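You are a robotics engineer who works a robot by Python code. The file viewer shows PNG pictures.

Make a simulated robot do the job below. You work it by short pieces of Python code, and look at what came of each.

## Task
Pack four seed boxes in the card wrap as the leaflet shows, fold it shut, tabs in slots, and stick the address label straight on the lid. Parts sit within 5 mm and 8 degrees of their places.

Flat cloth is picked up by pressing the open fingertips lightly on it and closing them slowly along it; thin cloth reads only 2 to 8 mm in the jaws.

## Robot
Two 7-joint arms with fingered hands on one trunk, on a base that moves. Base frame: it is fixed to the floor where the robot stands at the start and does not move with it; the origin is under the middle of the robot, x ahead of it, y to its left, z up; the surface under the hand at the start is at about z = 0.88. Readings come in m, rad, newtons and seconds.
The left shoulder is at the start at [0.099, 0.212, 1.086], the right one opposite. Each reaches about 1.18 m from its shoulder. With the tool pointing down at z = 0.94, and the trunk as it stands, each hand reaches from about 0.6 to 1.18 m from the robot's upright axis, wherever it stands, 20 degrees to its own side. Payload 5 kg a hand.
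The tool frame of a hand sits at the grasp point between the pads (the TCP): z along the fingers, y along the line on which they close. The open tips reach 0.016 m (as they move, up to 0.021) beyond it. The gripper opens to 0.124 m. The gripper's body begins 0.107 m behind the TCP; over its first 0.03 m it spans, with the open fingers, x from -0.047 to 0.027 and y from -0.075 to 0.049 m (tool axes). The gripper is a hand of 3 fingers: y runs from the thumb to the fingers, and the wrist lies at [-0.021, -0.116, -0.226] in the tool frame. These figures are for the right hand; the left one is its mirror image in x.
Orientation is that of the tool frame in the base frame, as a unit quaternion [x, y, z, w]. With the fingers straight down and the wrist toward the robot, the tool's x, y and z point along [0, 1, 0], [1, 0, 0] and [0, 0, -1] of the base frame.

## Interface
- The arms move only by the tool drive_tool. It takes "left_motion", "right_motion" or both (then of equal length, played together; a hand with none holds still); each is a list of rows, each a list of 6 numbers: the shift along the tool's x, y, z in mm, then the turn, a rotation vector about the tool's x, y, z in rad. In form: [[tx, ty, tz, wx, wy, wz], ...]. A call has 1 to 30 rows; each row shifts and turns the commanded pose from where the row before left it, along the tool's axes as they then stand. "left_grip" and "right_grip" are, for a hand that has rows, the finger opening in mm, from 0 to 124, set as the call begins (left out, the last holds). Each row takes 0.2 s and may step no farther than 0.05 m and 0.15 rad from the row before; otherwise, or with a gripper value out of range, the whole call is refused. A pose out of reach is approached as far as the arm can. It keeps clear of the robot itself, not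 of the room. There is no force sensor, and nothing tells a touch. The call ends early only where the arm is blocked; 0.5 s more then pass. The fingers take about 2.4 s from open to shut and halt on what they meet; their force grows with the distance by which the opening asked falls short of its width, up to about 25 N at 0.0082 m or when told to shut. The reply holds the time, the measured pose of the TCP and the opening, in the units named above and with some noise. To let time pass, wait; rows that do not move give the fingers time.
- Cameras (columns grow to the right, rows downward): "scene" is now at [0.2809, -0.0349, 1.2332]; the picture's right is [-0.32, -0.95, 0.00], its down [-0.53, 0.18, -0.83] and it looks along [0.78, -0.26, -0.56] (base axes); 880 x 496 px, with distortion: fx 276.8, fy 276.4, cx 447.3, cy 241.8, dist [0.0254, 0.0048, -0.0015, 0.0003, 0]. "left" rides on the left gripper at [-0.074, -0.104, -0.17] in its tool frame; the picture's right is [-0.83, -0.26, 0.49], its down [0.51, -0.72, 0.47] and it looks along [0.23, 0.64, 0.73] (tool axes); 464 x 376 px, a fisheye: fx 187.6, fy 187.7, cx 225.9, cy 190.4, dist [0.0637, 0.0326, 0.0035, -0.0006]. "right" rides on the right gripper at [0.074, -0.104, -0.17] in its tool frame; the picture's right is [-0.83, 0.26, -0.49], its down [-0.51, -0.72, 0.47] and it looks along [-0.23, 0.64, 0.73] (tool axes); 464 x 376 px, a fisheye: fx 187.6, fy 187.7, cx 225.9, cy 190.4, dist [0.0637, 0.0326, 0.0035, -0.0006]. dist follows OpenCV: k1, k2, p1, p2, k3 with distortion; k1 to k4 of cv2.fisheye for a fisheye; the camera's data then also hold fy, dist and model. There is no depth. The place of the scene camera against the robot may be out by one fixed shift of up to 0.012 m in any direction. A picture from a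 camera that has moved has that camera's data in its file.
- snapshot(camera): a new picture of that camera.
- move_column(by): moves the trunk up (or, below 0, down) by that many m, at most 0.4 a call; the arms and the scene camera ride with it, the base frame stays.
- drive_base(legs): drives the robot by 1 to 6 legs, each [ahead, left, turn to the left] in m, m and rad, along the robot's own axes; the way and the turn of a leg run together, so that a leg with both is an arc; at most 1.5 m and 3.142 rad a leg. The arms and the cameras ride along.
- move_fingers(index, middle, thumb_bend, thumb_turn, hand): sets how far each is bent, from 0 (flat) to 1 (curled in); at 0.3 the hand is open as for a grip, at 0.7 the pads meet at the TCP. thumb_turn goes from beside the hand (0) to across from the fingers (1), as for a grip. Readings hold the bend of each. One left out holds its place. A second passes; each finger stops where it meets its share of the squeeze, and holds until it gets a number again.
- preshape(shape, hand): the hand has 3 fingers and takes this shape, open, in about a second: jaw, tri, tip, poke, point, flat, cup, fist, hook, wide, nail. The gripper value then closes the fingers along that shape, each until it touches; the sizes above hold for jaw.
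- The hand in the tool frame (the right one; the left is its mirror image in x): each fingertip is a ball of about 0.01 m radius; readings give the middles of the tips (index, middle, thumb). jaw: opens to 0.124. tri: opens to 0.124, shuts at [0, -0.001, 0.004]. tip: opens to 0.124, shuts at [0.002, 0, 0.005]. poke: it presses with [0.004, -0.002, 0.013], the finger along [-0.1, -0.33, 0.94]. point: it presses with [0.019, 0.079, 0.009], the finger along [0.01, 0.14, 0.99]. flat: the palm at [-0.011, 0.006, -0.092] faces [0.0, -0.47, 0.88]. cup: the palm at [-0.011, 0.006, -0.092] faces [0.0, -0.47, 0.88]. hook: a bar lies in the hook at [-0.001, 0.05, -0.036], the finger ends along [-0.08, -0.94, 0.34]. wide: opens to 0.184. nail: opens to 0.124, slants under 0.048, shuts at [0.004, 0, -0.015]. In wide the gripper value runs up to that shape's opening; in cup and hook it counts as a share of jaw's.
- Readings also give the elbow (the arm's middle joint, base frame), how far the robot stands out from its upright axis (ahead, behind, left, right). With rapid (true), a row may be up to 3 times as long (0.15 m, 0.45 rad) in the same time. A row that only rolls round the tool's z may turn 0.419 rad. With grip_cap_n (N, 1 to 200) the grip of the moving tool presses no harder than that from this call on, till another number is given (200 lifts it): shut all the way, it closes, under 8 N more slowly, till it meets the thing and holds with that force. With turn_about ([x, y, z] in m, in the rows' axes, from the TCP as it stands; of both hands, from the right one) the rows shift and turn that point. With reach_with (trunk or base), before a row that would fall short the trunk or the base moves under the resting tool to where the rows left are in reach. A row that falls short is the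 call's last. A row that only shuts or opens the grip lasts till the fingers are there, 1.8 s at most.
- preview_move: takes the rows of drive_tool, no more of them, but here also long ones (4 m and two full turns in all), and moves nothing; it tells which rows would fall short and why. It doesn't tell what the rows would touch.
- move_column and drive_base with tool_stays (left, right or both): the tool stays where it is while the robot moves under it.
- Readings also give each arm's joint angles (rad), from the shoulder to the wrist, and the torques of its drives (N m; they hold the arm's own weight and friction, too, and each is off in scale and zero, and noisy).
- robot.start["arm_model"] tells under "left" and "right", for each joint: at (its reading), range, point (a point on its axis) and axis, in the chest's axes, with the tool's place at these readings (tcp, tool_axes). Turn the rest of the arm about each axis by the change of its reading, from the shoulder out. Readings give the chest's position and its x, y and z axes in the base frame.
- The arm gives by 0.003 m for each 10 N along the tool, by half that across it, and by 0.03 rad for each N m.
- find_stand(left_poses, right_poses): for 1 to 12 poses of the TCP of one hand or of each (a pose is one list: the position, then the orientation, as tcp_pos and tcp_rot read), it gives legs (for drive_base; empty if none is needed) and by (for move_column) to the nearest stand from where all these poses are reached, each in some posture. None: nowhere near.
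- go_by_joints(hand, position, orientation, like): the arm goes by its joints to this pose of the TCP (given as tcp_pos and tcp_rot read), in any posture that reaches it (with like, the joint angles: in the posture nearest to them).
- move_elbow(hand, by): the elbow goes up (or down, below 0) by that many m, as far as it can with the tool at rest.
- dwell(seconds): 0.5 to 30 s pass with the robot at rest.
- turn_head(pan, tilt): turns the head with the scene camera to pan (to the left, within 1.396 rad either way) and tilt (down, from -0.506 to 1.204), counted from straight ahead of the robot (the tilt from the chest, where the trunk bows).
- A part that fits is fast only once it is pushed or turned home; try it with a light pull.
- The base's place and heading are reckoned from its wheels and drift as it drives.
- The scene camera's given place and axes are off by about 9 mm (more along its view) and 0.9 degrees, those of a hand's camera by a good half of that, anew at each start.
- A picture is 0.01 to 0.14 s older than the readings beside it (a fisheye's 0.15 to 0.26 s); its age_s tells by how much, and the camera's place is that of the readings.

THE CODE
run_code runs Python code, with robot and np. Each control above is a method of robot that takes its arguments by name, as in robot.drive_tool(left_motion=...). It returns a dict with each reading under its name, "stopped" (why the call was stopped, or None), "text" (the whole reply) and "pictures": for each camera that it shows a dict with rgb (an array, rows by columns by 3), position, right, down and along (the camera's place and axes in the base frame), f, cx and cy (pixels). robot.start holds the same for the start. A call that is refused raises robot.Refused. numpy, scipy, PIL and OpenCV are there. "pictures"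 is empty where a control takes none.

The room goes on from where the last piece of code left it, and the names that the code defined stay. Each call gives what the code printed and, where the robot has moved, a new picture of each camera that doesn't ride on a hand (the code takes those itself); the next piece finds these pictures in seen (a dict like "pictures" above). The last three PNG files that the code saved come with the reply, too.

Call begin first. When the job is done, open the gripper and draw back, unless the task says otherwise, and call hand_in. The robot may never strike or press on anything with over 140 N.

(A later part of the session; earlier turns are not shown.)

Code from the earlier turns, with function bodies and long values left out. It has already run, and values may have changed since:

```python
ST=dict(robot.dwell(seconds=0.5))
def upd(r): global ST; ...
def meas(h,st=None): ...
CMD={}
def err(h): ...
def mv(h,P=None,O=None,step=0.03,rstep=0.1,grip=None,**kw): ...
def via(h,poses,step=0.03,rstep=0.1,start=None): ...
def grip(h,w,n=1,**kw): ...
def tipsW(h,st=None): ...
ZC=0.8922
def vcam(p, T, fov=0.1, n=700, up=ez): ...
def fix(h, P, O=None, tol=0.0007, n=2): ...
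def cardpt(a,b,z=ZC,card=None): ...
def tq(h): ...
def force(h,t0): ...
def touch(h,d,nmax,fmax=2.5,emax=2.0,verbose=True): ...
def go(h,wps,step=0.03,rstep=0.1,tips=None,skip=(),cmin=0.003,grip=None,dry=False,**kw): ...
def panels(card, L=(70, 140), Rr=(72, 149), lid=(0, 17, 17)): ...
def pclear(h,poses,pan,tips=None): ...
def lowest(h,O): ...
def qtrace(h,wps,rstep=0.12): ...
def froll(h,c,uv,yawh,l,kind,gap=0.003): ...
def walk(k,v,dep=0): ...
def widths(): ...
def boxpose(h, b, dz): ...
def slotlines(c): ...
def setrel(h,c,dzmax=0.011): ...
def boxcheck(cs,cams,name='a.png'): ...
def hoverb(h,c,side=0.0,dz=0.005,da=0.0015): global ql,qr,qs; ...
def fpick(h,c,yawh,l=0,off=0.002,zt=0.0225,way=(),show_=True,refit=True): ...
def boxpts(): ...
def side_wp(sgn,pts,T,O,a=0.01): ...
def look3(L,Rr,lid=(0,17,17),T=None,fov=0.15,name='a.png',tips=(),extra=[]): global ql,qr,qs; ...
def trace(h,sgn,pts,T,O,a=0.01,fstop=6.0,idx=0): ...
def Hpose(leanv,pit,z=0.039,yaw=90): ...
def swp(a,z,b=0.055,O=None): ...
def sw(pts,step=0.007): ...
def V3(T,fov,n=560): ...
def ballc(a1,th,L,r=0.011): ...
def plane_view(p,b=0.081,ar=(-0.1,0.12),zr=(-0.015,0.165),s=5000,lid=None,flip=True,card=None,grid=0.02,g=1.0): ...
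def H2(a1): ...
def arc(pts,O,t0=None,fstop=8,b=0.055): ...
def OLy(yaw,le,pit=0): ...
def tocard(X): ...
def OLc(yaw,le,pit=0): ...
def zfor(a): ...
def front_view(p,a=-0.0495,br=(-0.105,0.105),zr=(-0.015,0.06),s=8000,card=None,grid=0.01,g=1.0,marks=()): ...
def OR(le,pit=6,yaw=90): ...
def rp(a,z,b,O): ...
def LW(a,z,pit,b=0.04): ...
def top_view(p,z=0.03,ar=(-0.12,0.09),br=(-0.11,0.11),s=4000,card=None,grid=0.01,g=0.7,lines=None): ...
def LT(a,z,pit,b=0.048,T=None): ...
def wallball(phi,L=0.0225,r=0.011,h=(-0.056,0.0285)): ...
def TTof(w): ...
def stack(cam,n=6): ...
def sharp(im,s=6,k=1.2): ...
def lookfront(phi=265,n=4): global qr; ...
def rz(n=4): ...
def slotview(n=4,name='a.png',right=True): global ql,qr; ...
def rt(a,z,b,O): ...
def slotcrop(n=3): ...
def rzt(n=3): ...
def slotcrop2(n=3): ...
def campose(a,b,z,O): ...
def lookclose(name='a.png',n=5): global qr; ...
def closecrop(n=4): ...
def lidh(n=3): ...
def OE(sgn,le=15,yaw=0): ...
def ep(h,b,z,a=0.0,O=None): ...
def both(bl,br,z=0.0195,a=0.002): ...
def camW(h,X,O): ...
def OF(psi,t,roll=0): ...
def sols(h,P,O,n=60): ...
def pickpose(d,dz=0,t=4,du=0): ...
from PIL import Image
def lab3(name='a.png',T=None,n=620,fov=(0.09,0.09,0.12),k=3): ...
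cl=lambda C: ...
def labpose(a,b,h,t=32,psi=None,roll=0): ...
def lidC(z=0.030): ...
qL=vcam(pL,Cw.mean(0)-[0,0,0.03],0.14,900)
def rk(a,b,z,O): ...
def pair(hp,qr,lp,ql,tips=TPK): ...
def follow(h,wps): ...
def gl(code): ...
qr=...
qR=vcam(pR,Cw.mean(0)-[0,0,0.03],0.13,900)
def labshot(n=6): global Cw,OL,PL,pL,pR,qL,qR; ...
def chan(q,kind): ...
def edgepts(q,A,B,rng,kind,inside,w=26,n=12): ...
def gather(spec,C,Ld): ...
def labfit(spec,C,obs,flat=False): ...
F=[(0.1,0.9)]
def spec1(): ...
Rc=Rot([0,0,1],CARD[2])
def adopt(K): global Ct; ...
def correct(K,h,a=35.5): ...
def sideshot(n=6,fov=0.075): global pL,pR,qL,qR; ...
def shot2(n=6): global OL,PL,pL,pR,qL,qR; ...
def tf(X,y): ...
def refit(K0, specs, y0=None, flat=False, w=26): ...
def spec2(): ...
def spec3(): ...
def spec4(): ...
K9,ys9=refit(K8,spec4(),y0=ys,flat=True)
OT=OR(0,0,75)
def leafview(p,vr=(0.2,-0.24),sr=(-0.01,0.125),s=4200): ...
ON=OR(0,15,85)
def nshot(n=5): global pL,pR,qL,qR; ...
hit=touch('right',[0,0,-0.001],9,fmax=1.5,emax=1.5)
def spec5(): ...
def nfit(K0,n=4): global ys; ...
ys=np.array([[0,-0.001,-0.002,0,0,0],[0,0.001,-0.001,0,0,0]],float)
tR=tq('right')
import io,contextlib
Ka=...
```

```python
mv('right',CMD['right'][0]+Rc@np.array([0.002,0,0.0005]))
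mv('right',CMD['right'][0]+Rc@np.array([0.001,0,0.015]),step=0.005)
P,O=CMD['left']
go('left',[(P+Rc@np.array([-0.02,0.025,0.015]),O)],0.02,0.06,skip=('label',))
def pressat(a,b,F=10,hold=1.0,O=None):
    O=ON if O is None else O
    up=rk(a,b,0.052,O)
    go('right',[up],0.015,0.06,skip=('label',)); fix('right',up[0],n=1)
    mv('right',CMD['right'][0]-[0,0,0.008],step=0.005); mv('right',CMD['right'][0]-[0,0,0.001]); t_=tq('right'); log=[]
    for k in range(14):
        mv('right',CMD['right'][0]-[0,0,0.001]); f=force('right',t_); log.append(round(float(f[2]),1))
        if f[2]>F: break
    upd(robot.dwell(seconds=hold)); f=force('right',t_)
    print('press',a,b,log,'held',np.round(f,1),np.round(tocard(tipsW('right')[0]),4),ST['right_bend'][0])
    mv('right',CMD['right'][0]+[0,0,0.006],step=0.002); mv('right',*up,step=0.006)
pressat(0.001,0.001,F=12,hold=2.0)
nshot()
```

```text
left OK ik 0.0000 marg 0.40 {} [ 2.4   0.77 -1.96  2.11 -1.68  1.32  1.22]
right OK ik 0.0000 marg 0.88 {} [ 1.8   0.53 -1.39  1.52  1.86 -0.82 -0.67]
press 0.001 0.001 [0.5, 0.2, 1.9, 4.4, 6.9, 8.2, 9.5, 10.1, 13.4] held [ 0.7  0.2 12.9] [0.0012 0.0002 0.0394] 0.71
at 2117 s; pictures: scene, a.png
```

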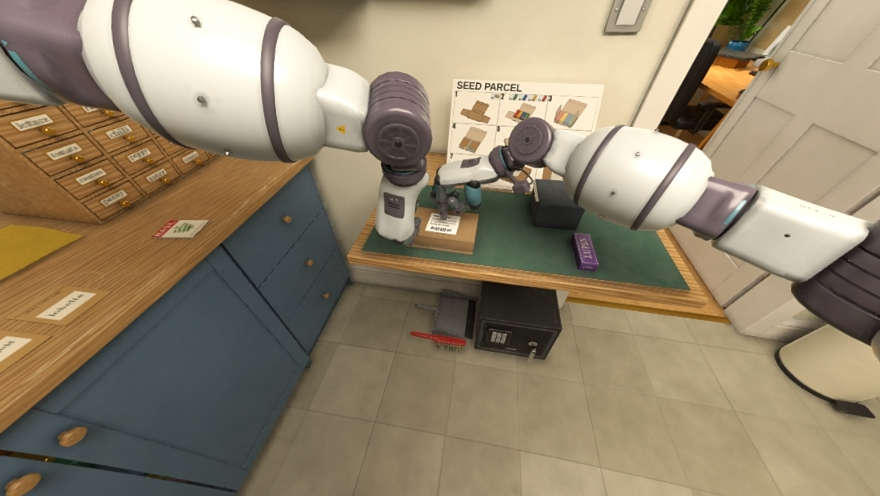

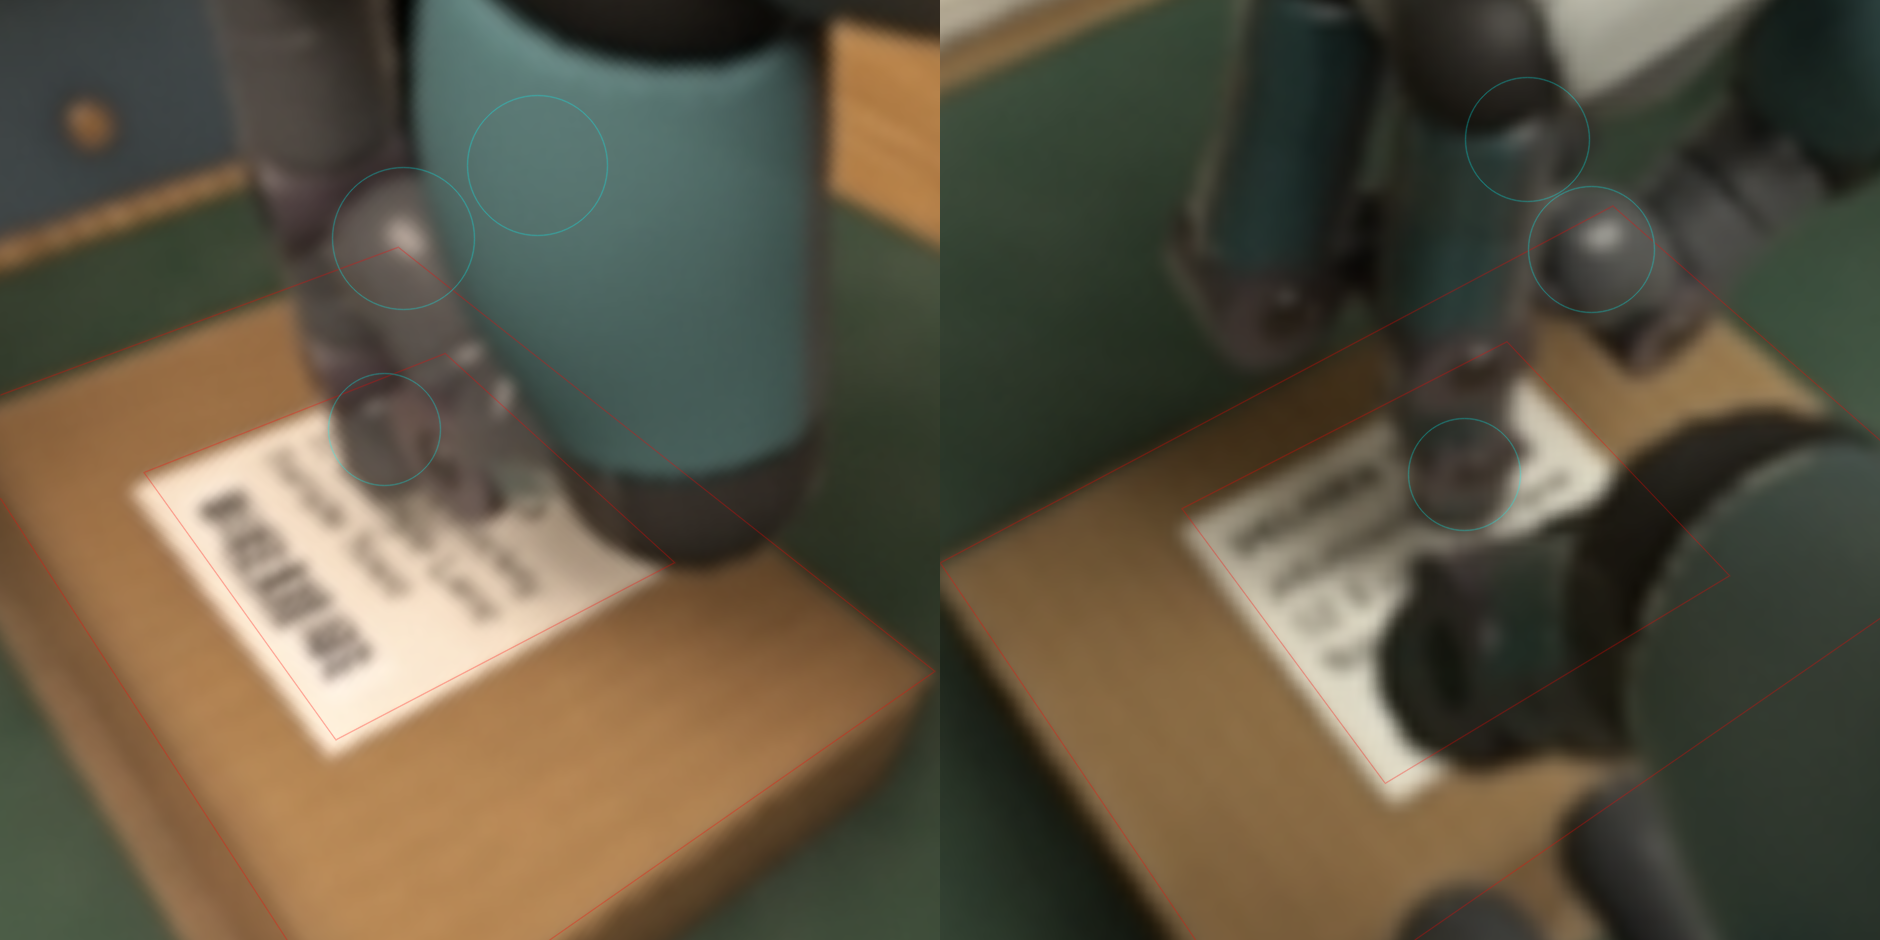

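```python
P,O=CMD['left']
go('left',[(P+Rc@np.array([-0.01,0.035,0.02]),O)],0.02,0.06,skip=('label',))
for a_,b_ in [(0.026,0.001),(0.026,0.028),(0.001,0.028),(-0.024,0.028),(-0.024,0.001),(-0.024,-0.026),(0.001,-0.026),(0.026,-0.026)]:
    pressat(a_,b_,F=10,hold=1.0)
nshot()
```

```text
left OK ik 0.0002 marg 0.37 {} [ 2.43  0.86 -1.95  2.14 -1.66  1.35  1.16]
right OK ik 0.0000 marg 0.90 {} [ 1.81  0.5  -1.38  1.44  1.9  -0.85 -0.73]
press 0.026 0.001 [-0.0, 0.3, 1.6, 3.3, 5.9, 7.7, 8.0, 11.5] held [ 3.   1.8 10.4] [ 0.0242 -0.001   0.0397] 0.71
right OK ik 0.0001 marg 0.86 {} [ 1.81  0.45 -1.38  1.42  1.87 -0.84 -0.7 ]
press 0.026 0.028 [-0.1, -0.2, 1.3, 2.8, 4.5, 7.1, 9.0, 7.7, 10.0] held [ 1.1  0.5 10.9] [0.0265 0.0271 0.0396] 0.71
right OK ik 0.0000 marg 0.87 {} [ 1.81  0.48 -1.4   1.5   1.83 -0.81 -0.64]
press 0.001 0.028 [-0.0, 0.0, 0.4, 1.6, 4.0, 6.8, 7.5, 9.2, 10.3] held [ 1.4  2.2 11. ] [0.0025 0.0298 0.0409] 0.71
right OK ik 0.0000 marg 0.90 {} [ 1.81  0.51 -1.42  1.58  1.8  -0.79 -0.58]
press -0.024 0.028 [-0.1, 0.0, 2.0, 4.0, 6.6, 7.5, 9.1, 9.3, 13.2] held [ 0.8  1.6 11.8] [-0.0228  0.0272  0.0405] 0.71
right OK ik 0.0001 marg 0.91 {} [ 1.81  0.56 -1.42  1.6   1.83 -0.79 -0.61]
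press -0.024 0.001 [-0.8, -0.6, 0.7, 3.5, 4.6, 6.2, 6.2, 9.4, 11.9] held [ 0.6  2.3 11.2] [-0.0229  0.0021  0.0407] 0.7
right OK ik 0.0001 marg 0.89 {} [ 1.8   0.61 -1.4   1.62  1.85 -0.81 -0.64]
press -0.024 -0.026 [0.8, 3.3, 5.6, 7.9, 9.5, 10.2] held [ 0.5 -0.3 10.4] [-0.0203 -0.0254  0.0402] 0.71
right OK ik 0.0000 marg 0.93 {} [ 1.8   0.58 -1.38  1.54  1.88 -0.84 -0.7 ]
press 0.001 -0.026 [-0.8, -1.3, 1.6, 2.5, 4.9, 7.3, 8.9, 10.6] held [ 1.2  0.8 10.4] [-0.     -0.0265  0.0392] 0.71
right OK ik 0.0000 marg 0.94 {} [ 1.79  0.54 -1.36  1.46  1.91 -0.87 -0.76]
press 0.026 -0.026 [-0.3, -0.4, -0.4, 0.7, 2.4, 4.9, 6.7, 7.9, 10.1] held [0.7 0.1 9.9] [ 0.0259 -0.0281  0.0405] 0.71
at 2200 s; pictures: scene, a.png
```

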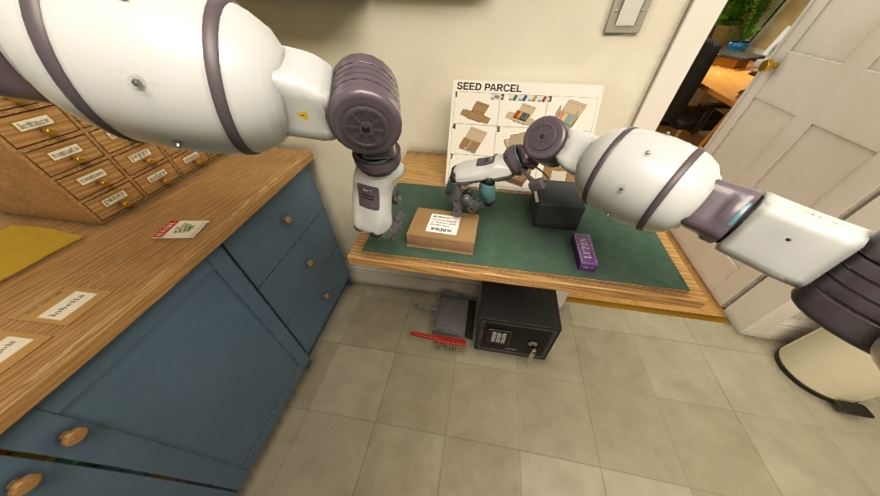

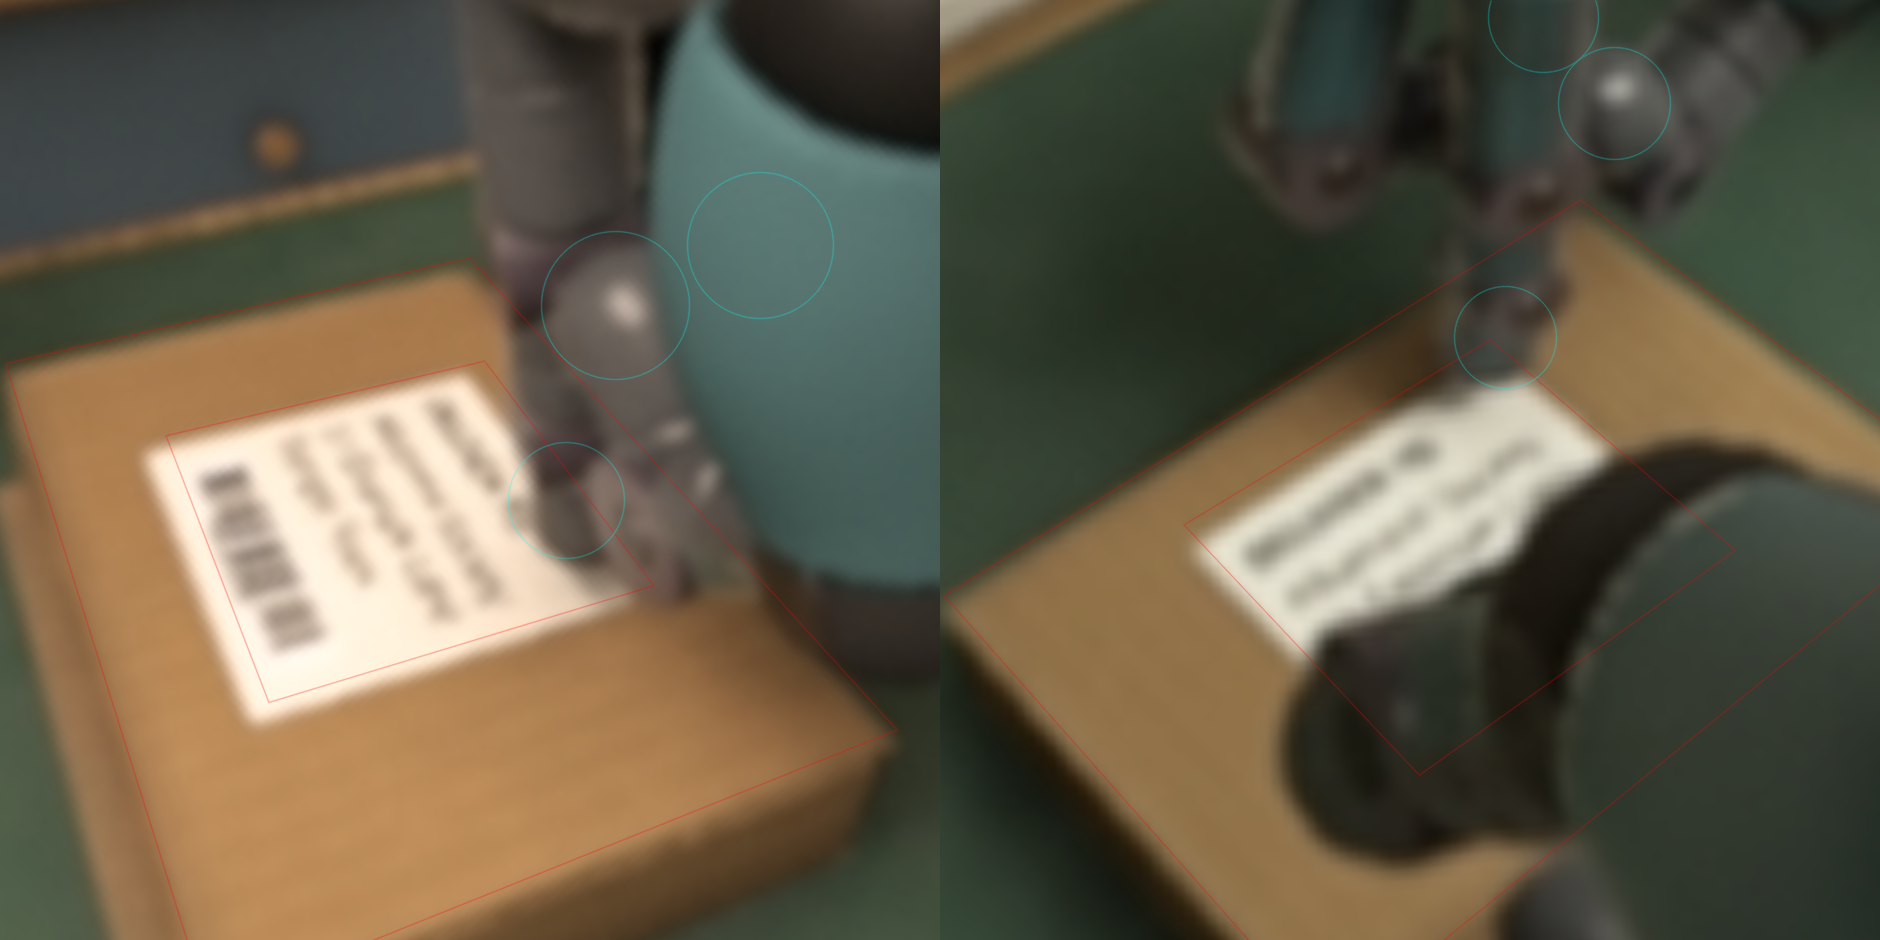

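```python
wn=[rk(0.048,0.012,0.055,ON)]
go('right',wn,0.015,0.06,skip=('label',)); fix('right',wn[-1][0])
P,O=CMD['left']
go('left',[(P+Rc@np.array([0.03,-0.06,-0.035]),O)],0.02,0.06,skip=('label',))
mv('right',CMD['right'][0]+Rc@np.array([0,0,-0.010]),step=0.005)
hit=touch('right',[0,0,-0.001],9,fmax=1.5,emax=1.5,verbose=False); tR=tq('right')
print(hit,np.round(tocard(tipsW('right')[0]),4))
upd(robot.dwell(seconds=0.5))
Kb=nfit(Ka)
for k in range(10):
    mv('right',CMD['right'][0]+Rc@np.array([-0.0012,0,0]))
    upd(robot.dwell(seconds=0.5))
    with contextlib.redirect_stdout(io.StringIO()): Kc=nfit(Kb,3)
    d=(Kc[1]-Kc[2]+Kc[0]-Kc[3])/2
    print(np.round(tocard(tipsW('right')[0]),4),np.round(force('right',tR),1),'label',np.round(Kc.mean(0)[:2]*1000,1),'yaw %.1f'%np.degrees(np.arctan2(-d[0],d[1])),'lid(L)',np.round(ys[1][:3]*1000,1))
    if Kc.mean(0)[0]<Kb.mean(0)[0]-0.0009 or ys[1][0]<-0.0045 or tocard(tipsW('right')[0])[0]<0.034: break
```

```text
right OK ik 0.0000 marg 0.85 {} [ 1.8   0.45 -1.36  1.35  1.91 -0.88 -0.77]
left OK ik 0.0000 marg 0.39 {} [ 2.36  0.7  -1.96  2.05 -1.7   1.3   1.24]
True [0.0512 0.0125 0.0395]
label corners rel. lid centre (mm) [[-34.6, 40.3, 0.4], [36.0, 39.2, 0.4], [34.9, -37.6, 0.4], [-35.8, -36.5, 0.4]]
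far edge mid [35.5  0.8  0.4] centre [0.1 1.3 0.4] yaw -0.9 roll 0.0 tilt -0.0 dims [ 0.   0.1 -0.2  0.5] cams [[0.3, -1.2, 0.0, -0.2, 0.3, 0.2], [-3.0, 1.1, -0.8, 0.3, -0.0, 0.1]] rms 0.25
[0.0501 0.0118 0.0395] [ 1.4  0.1 -1.7] label [0.  1.3] yaw -0.9 lid(L) [-2.8  1.1 -1. ]
[0.0472 0.0126 0.0394] [ 1.7  0.8 -2.5] label [0.  1.3] yaw -0.9 lid(L) [-3.   1.  -1.1]
[0.0448 0.0132 0.0398] [ 0.7 -0.7 -1.8] label [-0.   1.3] yaw -0.9 lid(L) [-3.2  1.  -1. ]
[0.0463 0.0143 0.0386] [ 0.9 -0.6 -1.8] label [0.1 1.3] yaw -0.9 lid(L) [-3.2  1.3 -0.9]
[0.0449 0.0149 0.04  ] [ 1.5 -0.  -1.9] label [0.3 1.3] yaw -1.0 lid(L) [-3.4  1.3 -1. ]
[0.0441 0.012  0.0397] [ 0.3  0.4 -2.1] label [0.3 1.2] yaw -0.9 lid(L) [-3.6  1.5 -0.9]
[0.0422 0.0141 0.0395] [ 1.4 -0.4 -1.5] label [0.4 1.2] yaw -1.0 lid(L) [-3.7  1.5 -0.8]
[0.041  0.0136 0.0391] [ 1.5  0.4 -1.8] label [0.2 1.3] yaw -0.9 lid(L) [-3.4  1.3 -1.2]
[0.0412 0.0148 0.0392] [ 1.1 -0.6 -1. ] label [0.2 1.3] yaw -1.0 lid(L) [-3.6  1.  -1.3]
[0.0392 0.0144 0.039 ] [ 1.1 -0.1 -1.4] label [0.2 1.3] yaw -0.9 lid(L) [-3.8  1.4 -1. ]
at 2219 s; pictures: scene, a.png
```

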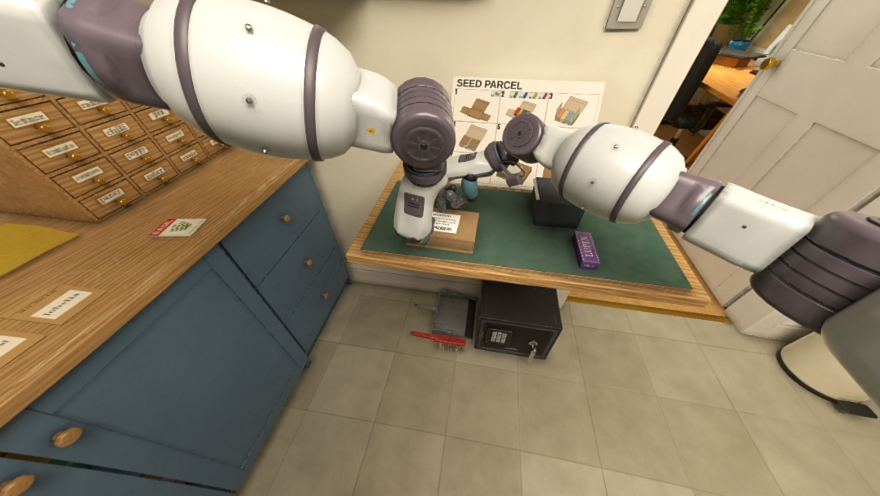

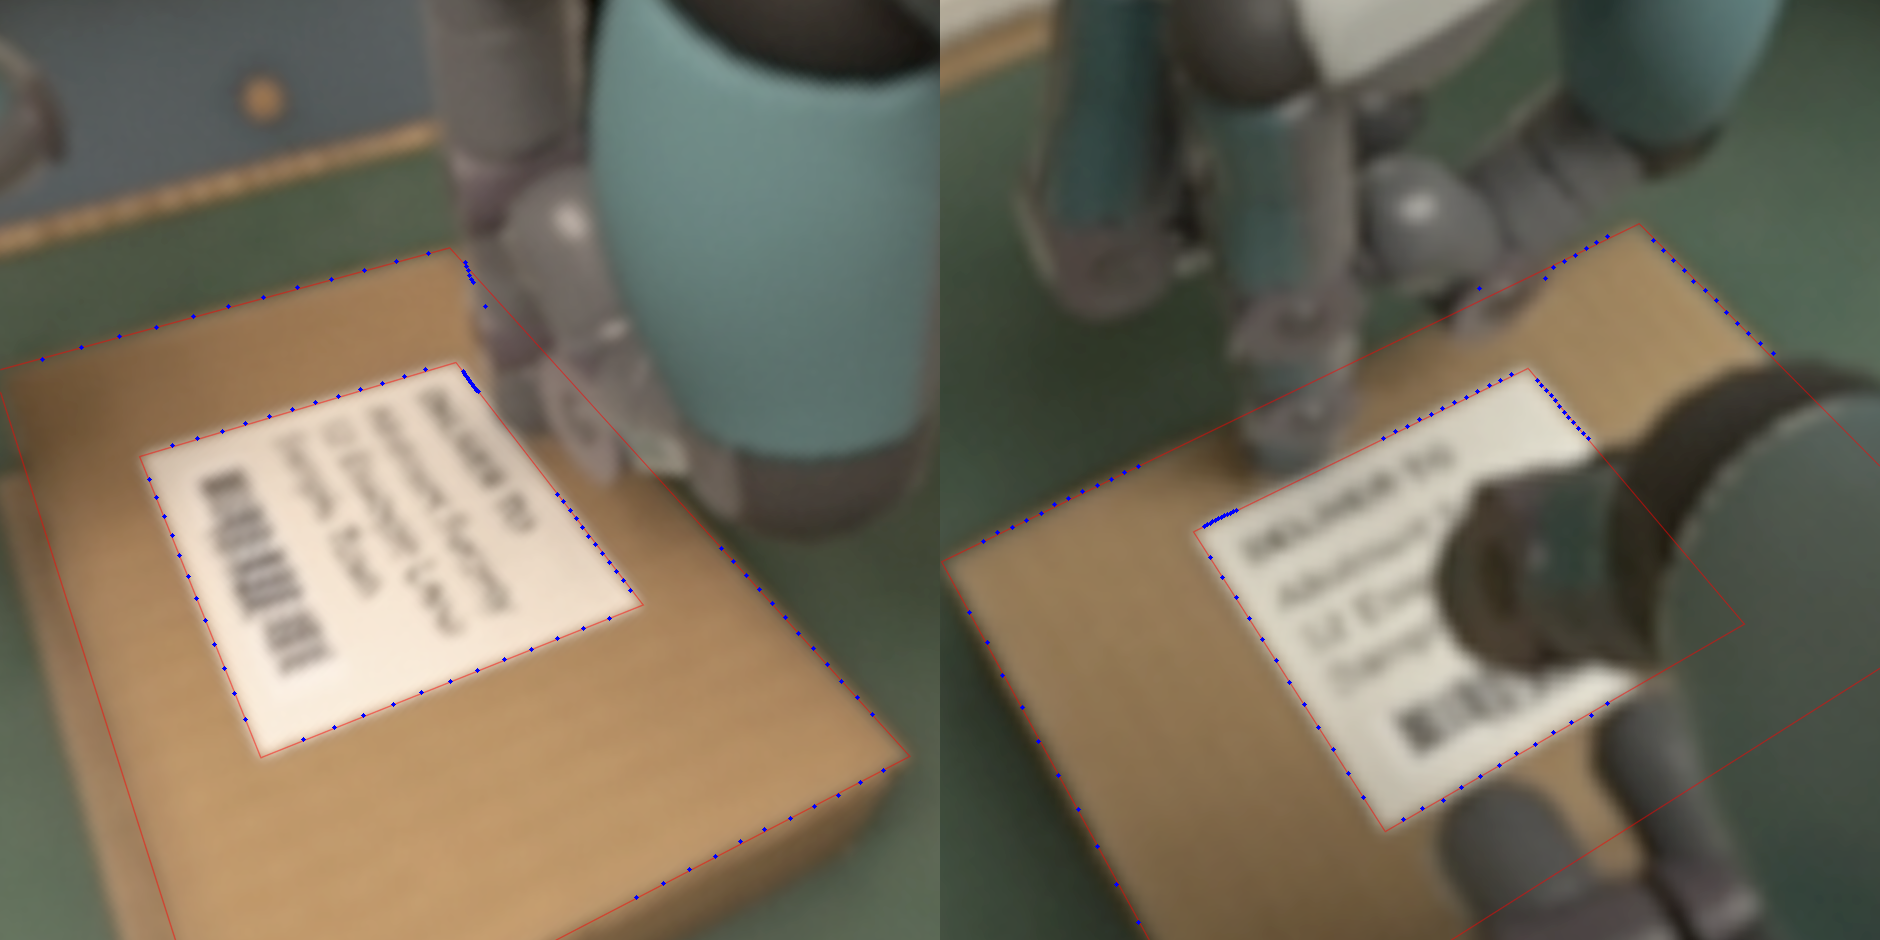

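```python
y1=ys[1][0]
for k in range(3):
    mv('right',CMD['right'][0]+Rc@np.array([-0.0012,0,0]))
    upd(robot.dwell(seconds=0.5))
    with contextlib.redirect_stdout(io.StringIO()): Kc=nfit(Kb,4)
    d=(Kc[1]-Kc[2]+Kc[0]-Kc[3])/2
    print(np.round(tocard(tipsW('right')[0]),4),np.round(force('right',tR),1),'label',np.round(Kc.mean(0)[:2]*1000,1),'yaw %.1f'%np.degrees(np.arctan2(-d[0],d[1])),'lid(L)',np.round(ys[1][:3]*1000,1))
    if Kc.mean(0)[0]<Kb.mean(0)[0]-0.0009 or ys[1][0]<y1-0.002: break
```

```text
[0.0377 0.0145 0.0397] [ 1.2  0.3 -1.2] label [0.2 1.3] yaw -0.9 lid(L) [-3.9  1.3 -1. ]
[0.0382 0.0133 0.0387] [ 1.6 -0.6 -1.1] label [0.1 1.3] yaw -1.0 lid(L) [-3.9  1.2 -1.1]
[0.035  0.0139 0.0395] [ 2.5 -0.3 -1.4] label [0.2 1.4] yaw -1.0 lid(L) [-4.5  1.3 -0.8]
at 2222 s; pictures: scene, a.png
```

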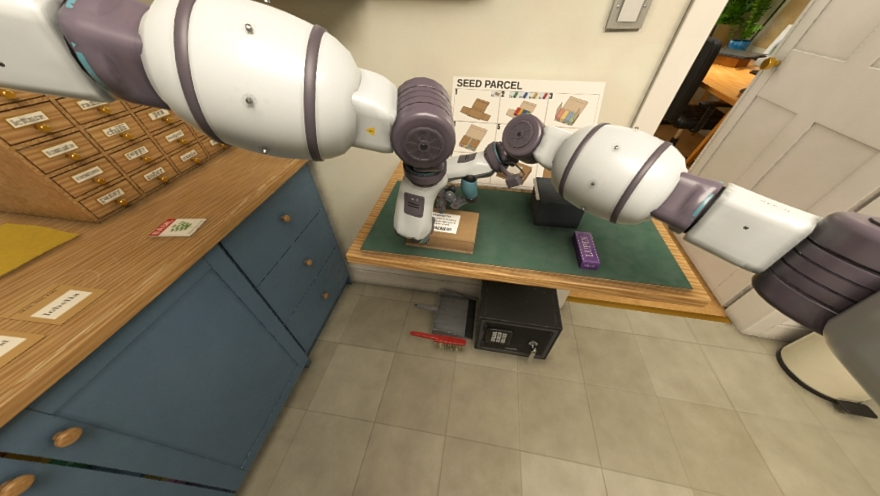

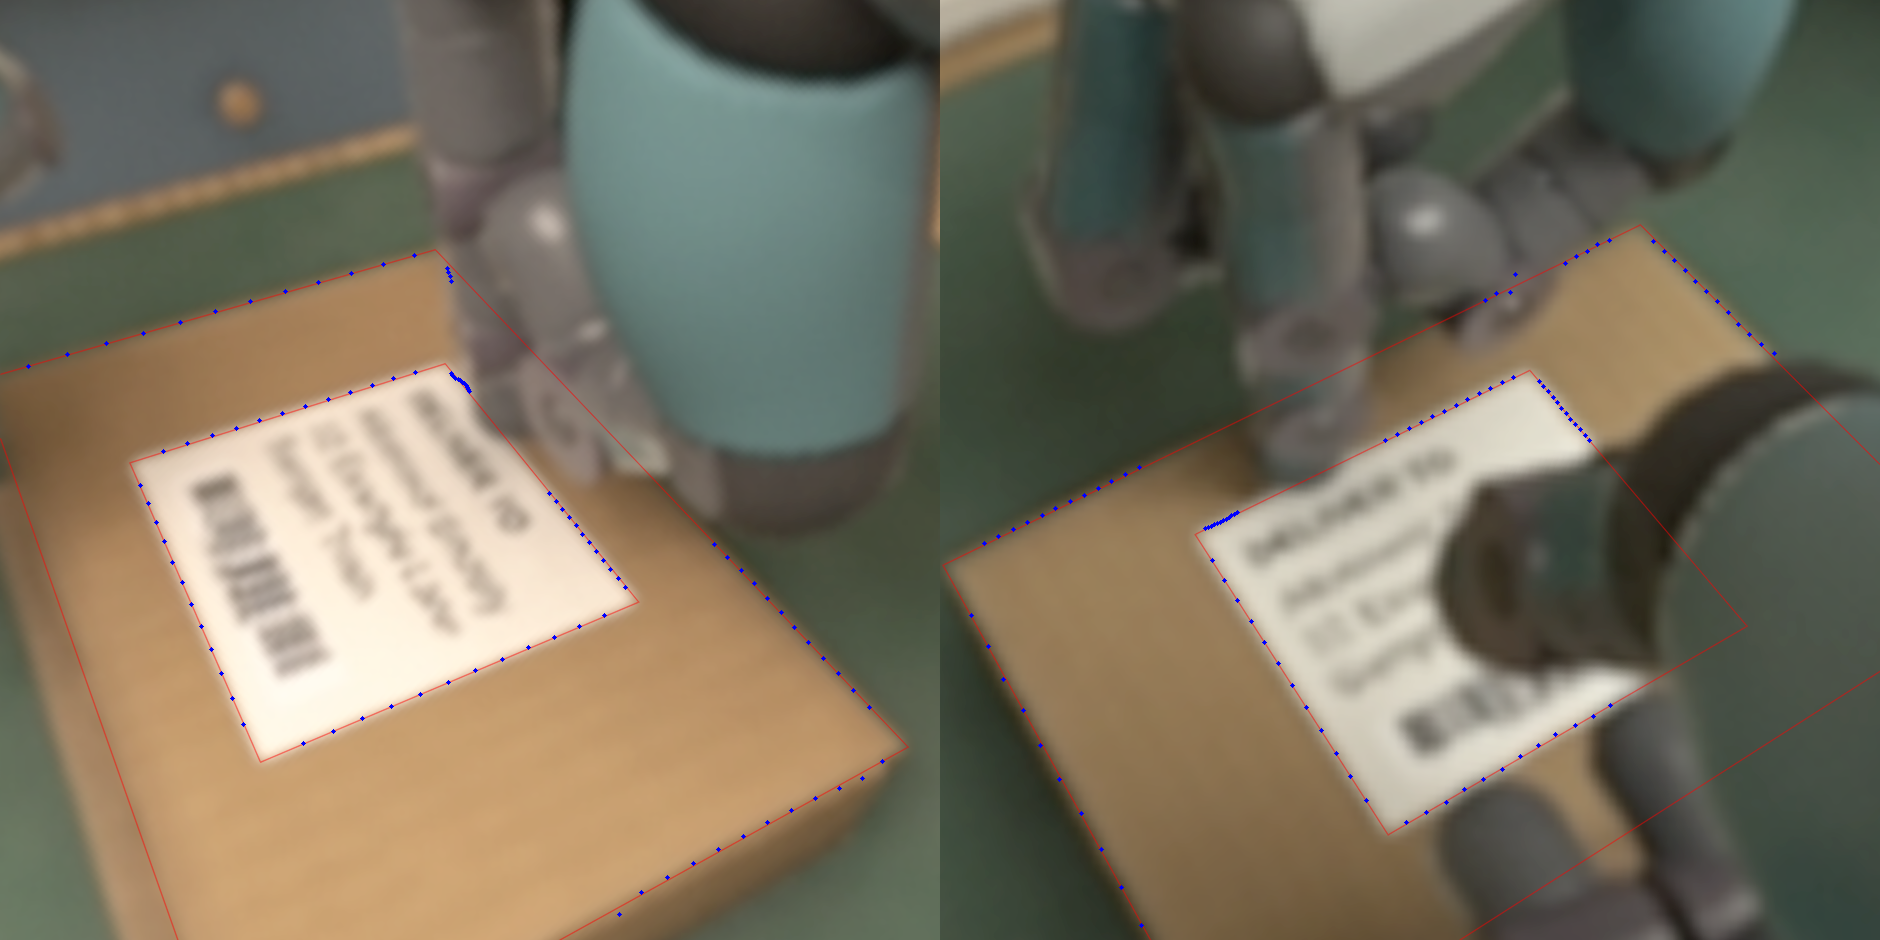

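```python
mv('right',CMD['right'][0]+Rc@np.array([0.002,0,0.001]))
mv('right',CMD['right'][0]+Rc@np.array([0.001,0,0.015]),step=0.005)
P,O=CMD['left']
go('left',[(P+Rc@np.array([-0.03,0.06,0.035]),O)],0.02,0.06,skip=('label',))
pressat(0.024,0.012,F=10,hold=1.0)
pressat(-0.001,0.001,F=15,hold=2.0)
wt=[rk(0.02,0.01,0.09,ON),campose(0.0,-0.03,0.25,OT)]
go('right',wt,0.025,0.08,skip=('label',))
upd(robot.dwell(seconds=0.7))
pRt=stack('right',10)
im=top_view(pRt,z=0.029,ar=(-0.085,0.075),br=(-0.1,0.1),s=7000,lines=[],g=0.8)
Image.fromarray(im).save('a.png')
```

```text
left OK ik 0.0000 marg 0.37 {} [ 2.46  0.86 -1.96  2.15 -1.65  1.35  1.16]
right OK ik 0.0001 marg 0.87 {} [ 1.82  0.48 -1.38  1.44  1.88 -0.85 -0.7 ]
press 0.024 0.012 [-0.4, -0.3, -0.3, 3.9, 5.9, 7.5, 9.2, 10.3] held [ 1.3  4.2 10.2] [0.023  0.006  0.0413] 0.73
right OK ik 0.0000 marg 0.91 {} [ 1.82  0.54 -1.39  1.53  1.86 -0.82 -0.66]
press -0.001 0.001 [0.4, -0.9, -0.3, 1.2, 3.4, 5.7, 6.6, 7.5, 7.5, 9.9, 11.8, 13.3, 16.1] held [ 0.6  2.4 15.8] [0.0012 0.0043 0.0404] 0.71
right OK ik 0.0000 marg 0.65 {} [ 2.    0.25 -1.51  1.14  1.77 -0.99 -0.46]
at 2252 s; pictures: scene, a.png
```

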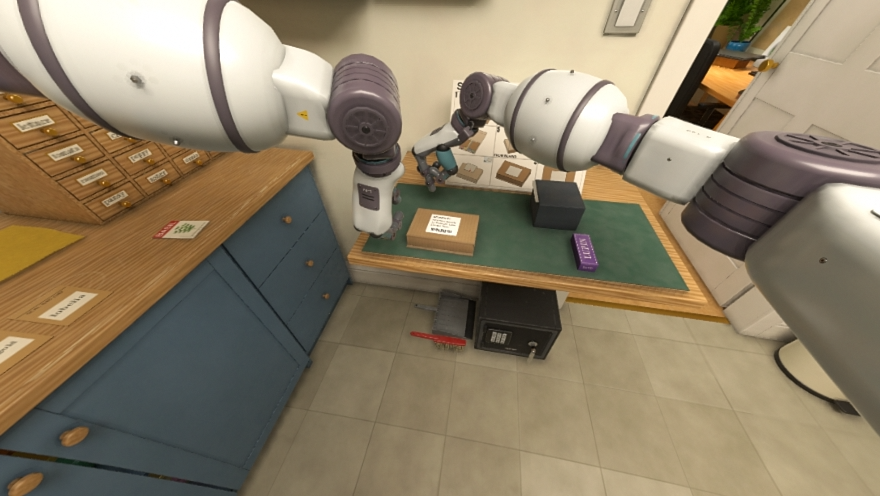

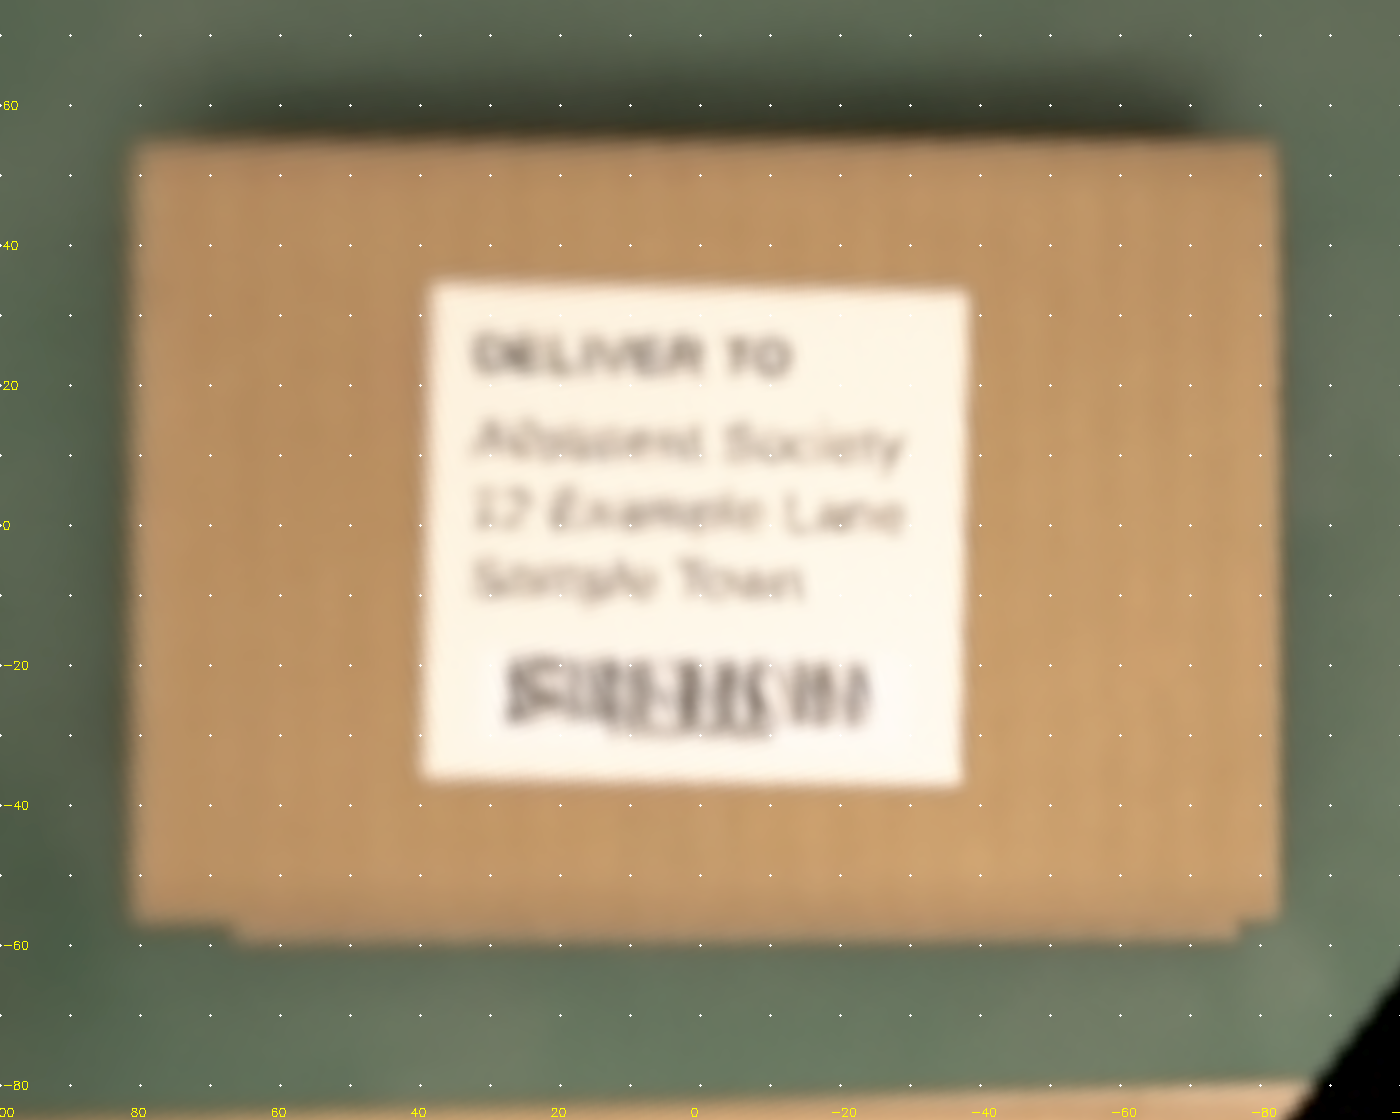

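```python
CARD=[0.529-0.0015,0.151,-2.4]
P,O=CMD['left']
go('left',[(P+np.array([0.0,0.03,0.05]),O),(P+np.array([0.02,0.10,0.10]),O)],0.025,0.06,skip=('label',))
OC=OR(80,-4)
cp=campose(-0.11,-0.148,0.033,OC)
print(tocard(cp[0]))
wc=[(cardpt(0.05,0.0,ZC+0.13),OR(20,4,85)),(cardpt(0.06,-0.03,ZC+0.15),OR(50,0,90)),(cp[0]+[0,0,0.04],OC),cp]
qtrace('right',wc)
go('right',wc,0.02,0.07,skip=('label',),dry=True)
_=pclear('right',via('right',wc),panels(CARD,(88,180),(88,180),(90,180,270)))
```

```text
left OK ik 0.0000 marg 0.37 {} [ 2.6   1.02 -1.94  2.06 -1.51  1.46  0.88]
[ 0.077  -0.0561  0.0752]
min|q6| 0.69 err 0.0000 marg 0.58 [ 1.62  0.63 -1.48  1.9  -0.22 -0.72  0.  ]
right OK ik 0.0000 marg 0.58 {'table': 0.016} [ 1.61  0.63 -1.47  1.9  -0.22 -0.72 -0.01]
  panels {}
at 2254 s; pictures: scene
```

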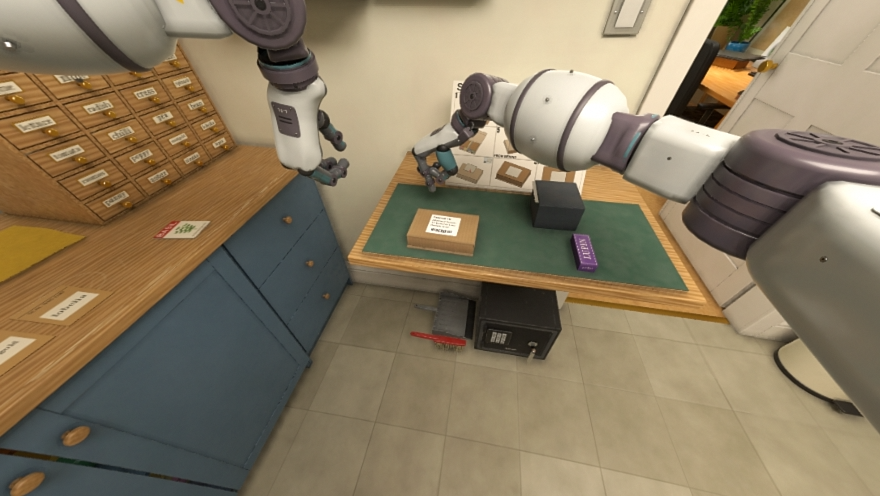

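```python
qr_old=None
go('right',wc,0.02,0.07,skip=('label',))
upd(robot.dwell(seconds=0.7))
lookclose('b.png',8)
v=vcam(qr,cardpt(-0.05,-0.02,ZC+0.012),0.085,1100)['rgb']
Image.fromarray(sharp((255*(v/255.)**0.7).astype(np.uint8),5,0.8)[200:900]).save('a.png')
```

```text
right OK ik 0.0000 marg 0.58 {'table': 0.016} [ 1.61  0.63 -1.47  1.9  -0.22 -0.72 -0.01]
[-0.1168 -0.1578  0.0231]
at 2260 s; pictures: scene, b.png, a.png
```

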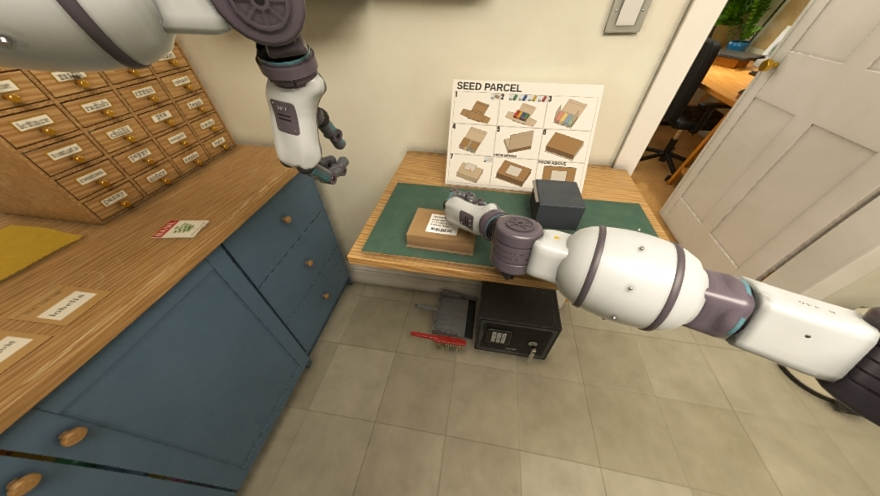

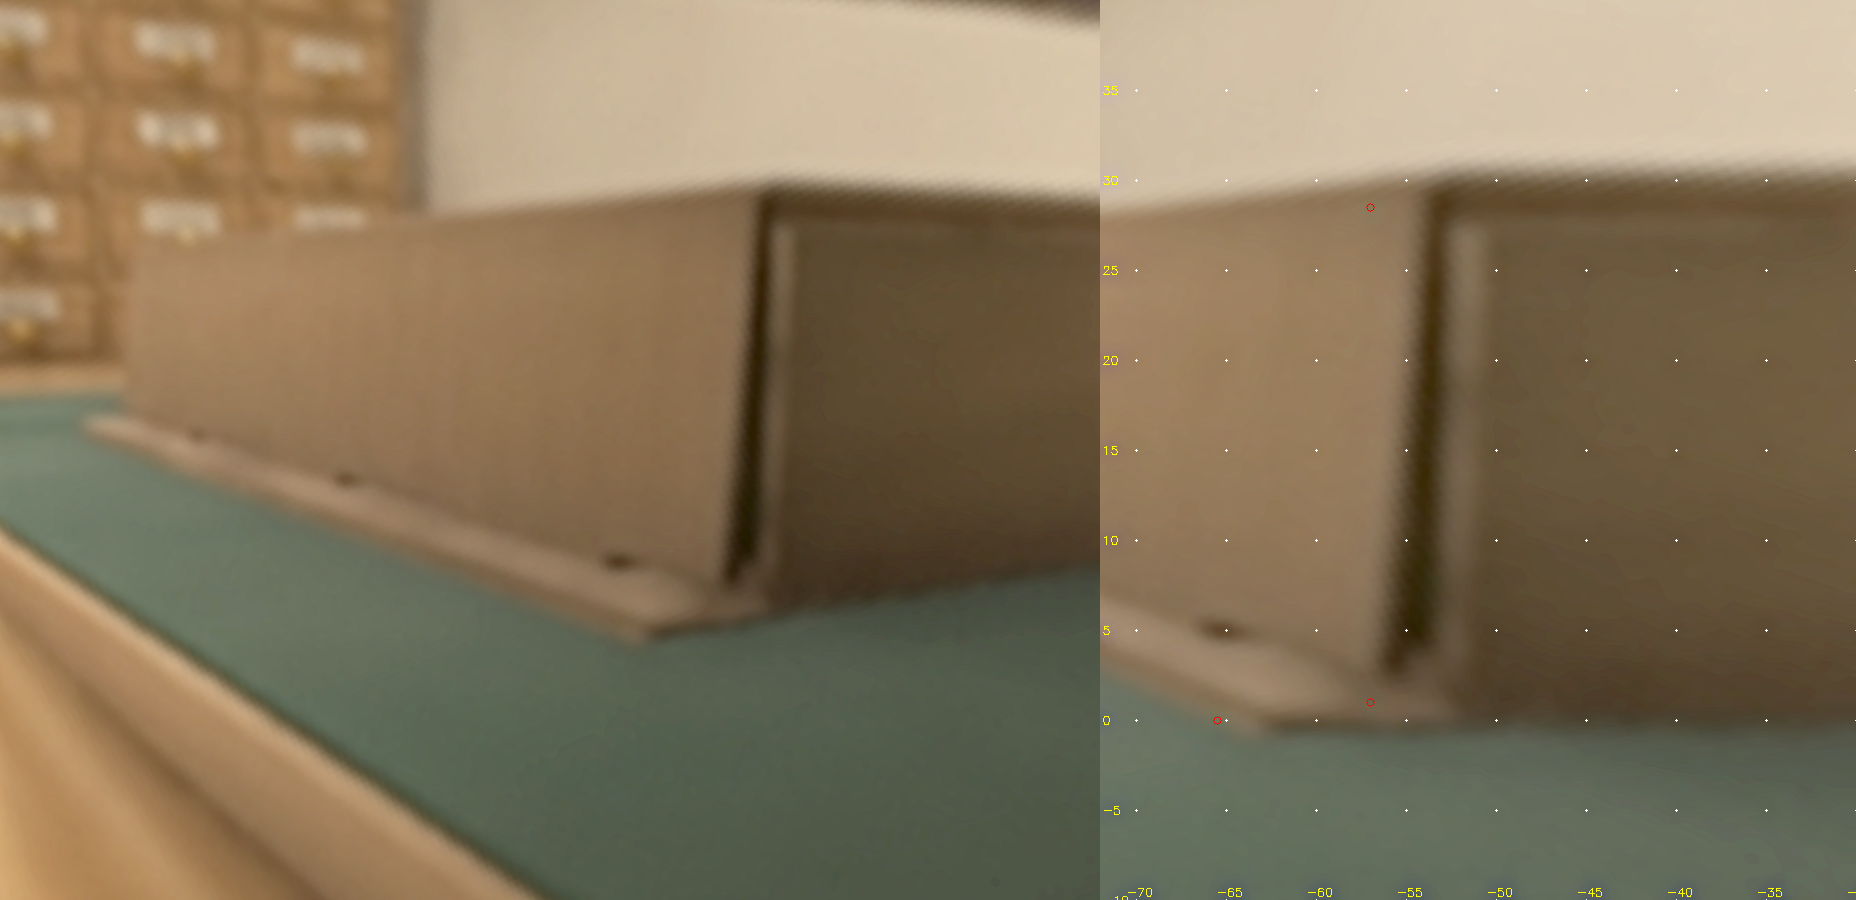

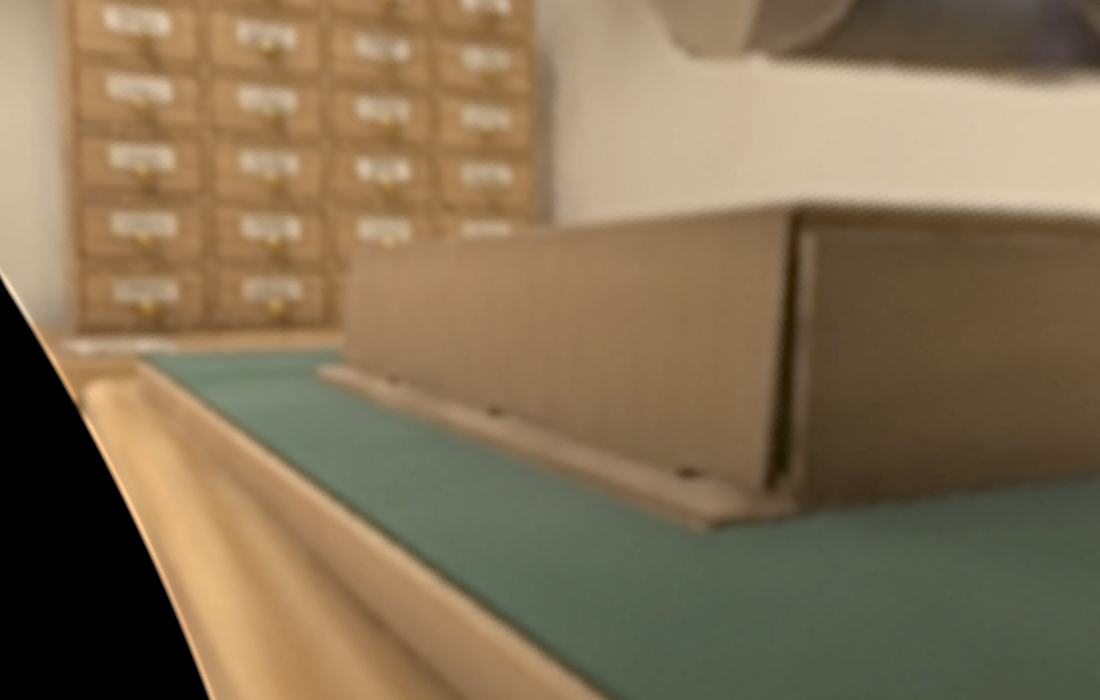

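```python
P,O=CMD['right']
go('right',[(P+[0,0,0.05],O),(P+np.array([-0.04,-0.05,0.14]),O),(P+np.array([-0.08,-0.17,0.20]),O)],0.025,0.07,skip=('label',))
upd(robot.preshape(shape='jaw',hand='right')); upd(robot.preshape(shape='jaw',hand='left'))
grip('right',100,n=3,grip_cap_n=200); grip('left',100,n=3,grip_cap_n=200)
upd(robot.dwell(seconds=15))
widths(); print(meas('left')[0],meas('right')[0],ST['left_bend'],ST['right_bend'])
pS=stack('scene',8)
a_=vcam(pS,cardpt(0,0,ZC+0.015),0.12,900)['rgb']; b_=vcam(pS,np.array([0.6,-0.12,0.92]),0.2,900)['rgb']
Image.fromarray(np.hstack([a_,b_])).save('a.png')
Image.fromarray(robot.start['pictures']['scene']['rgb']).save('b.png')
```

```text
right OK ik 0.0000 marg 0.25 {} [ 1.94  1.09 -1.44  2.27  0.29 -0.66 -0.19]
widths 0.1018 0.0993
[0.45958714 0.34574558 1.1229    ] [ 0.52224399 -0.08157417  1.1619    ] [0.38, 0.37, 0.37, 0.98] [0.38, 0.38, 0.38, 0.98]
at 2283 s; pictures: scene, a.png, b.png
```

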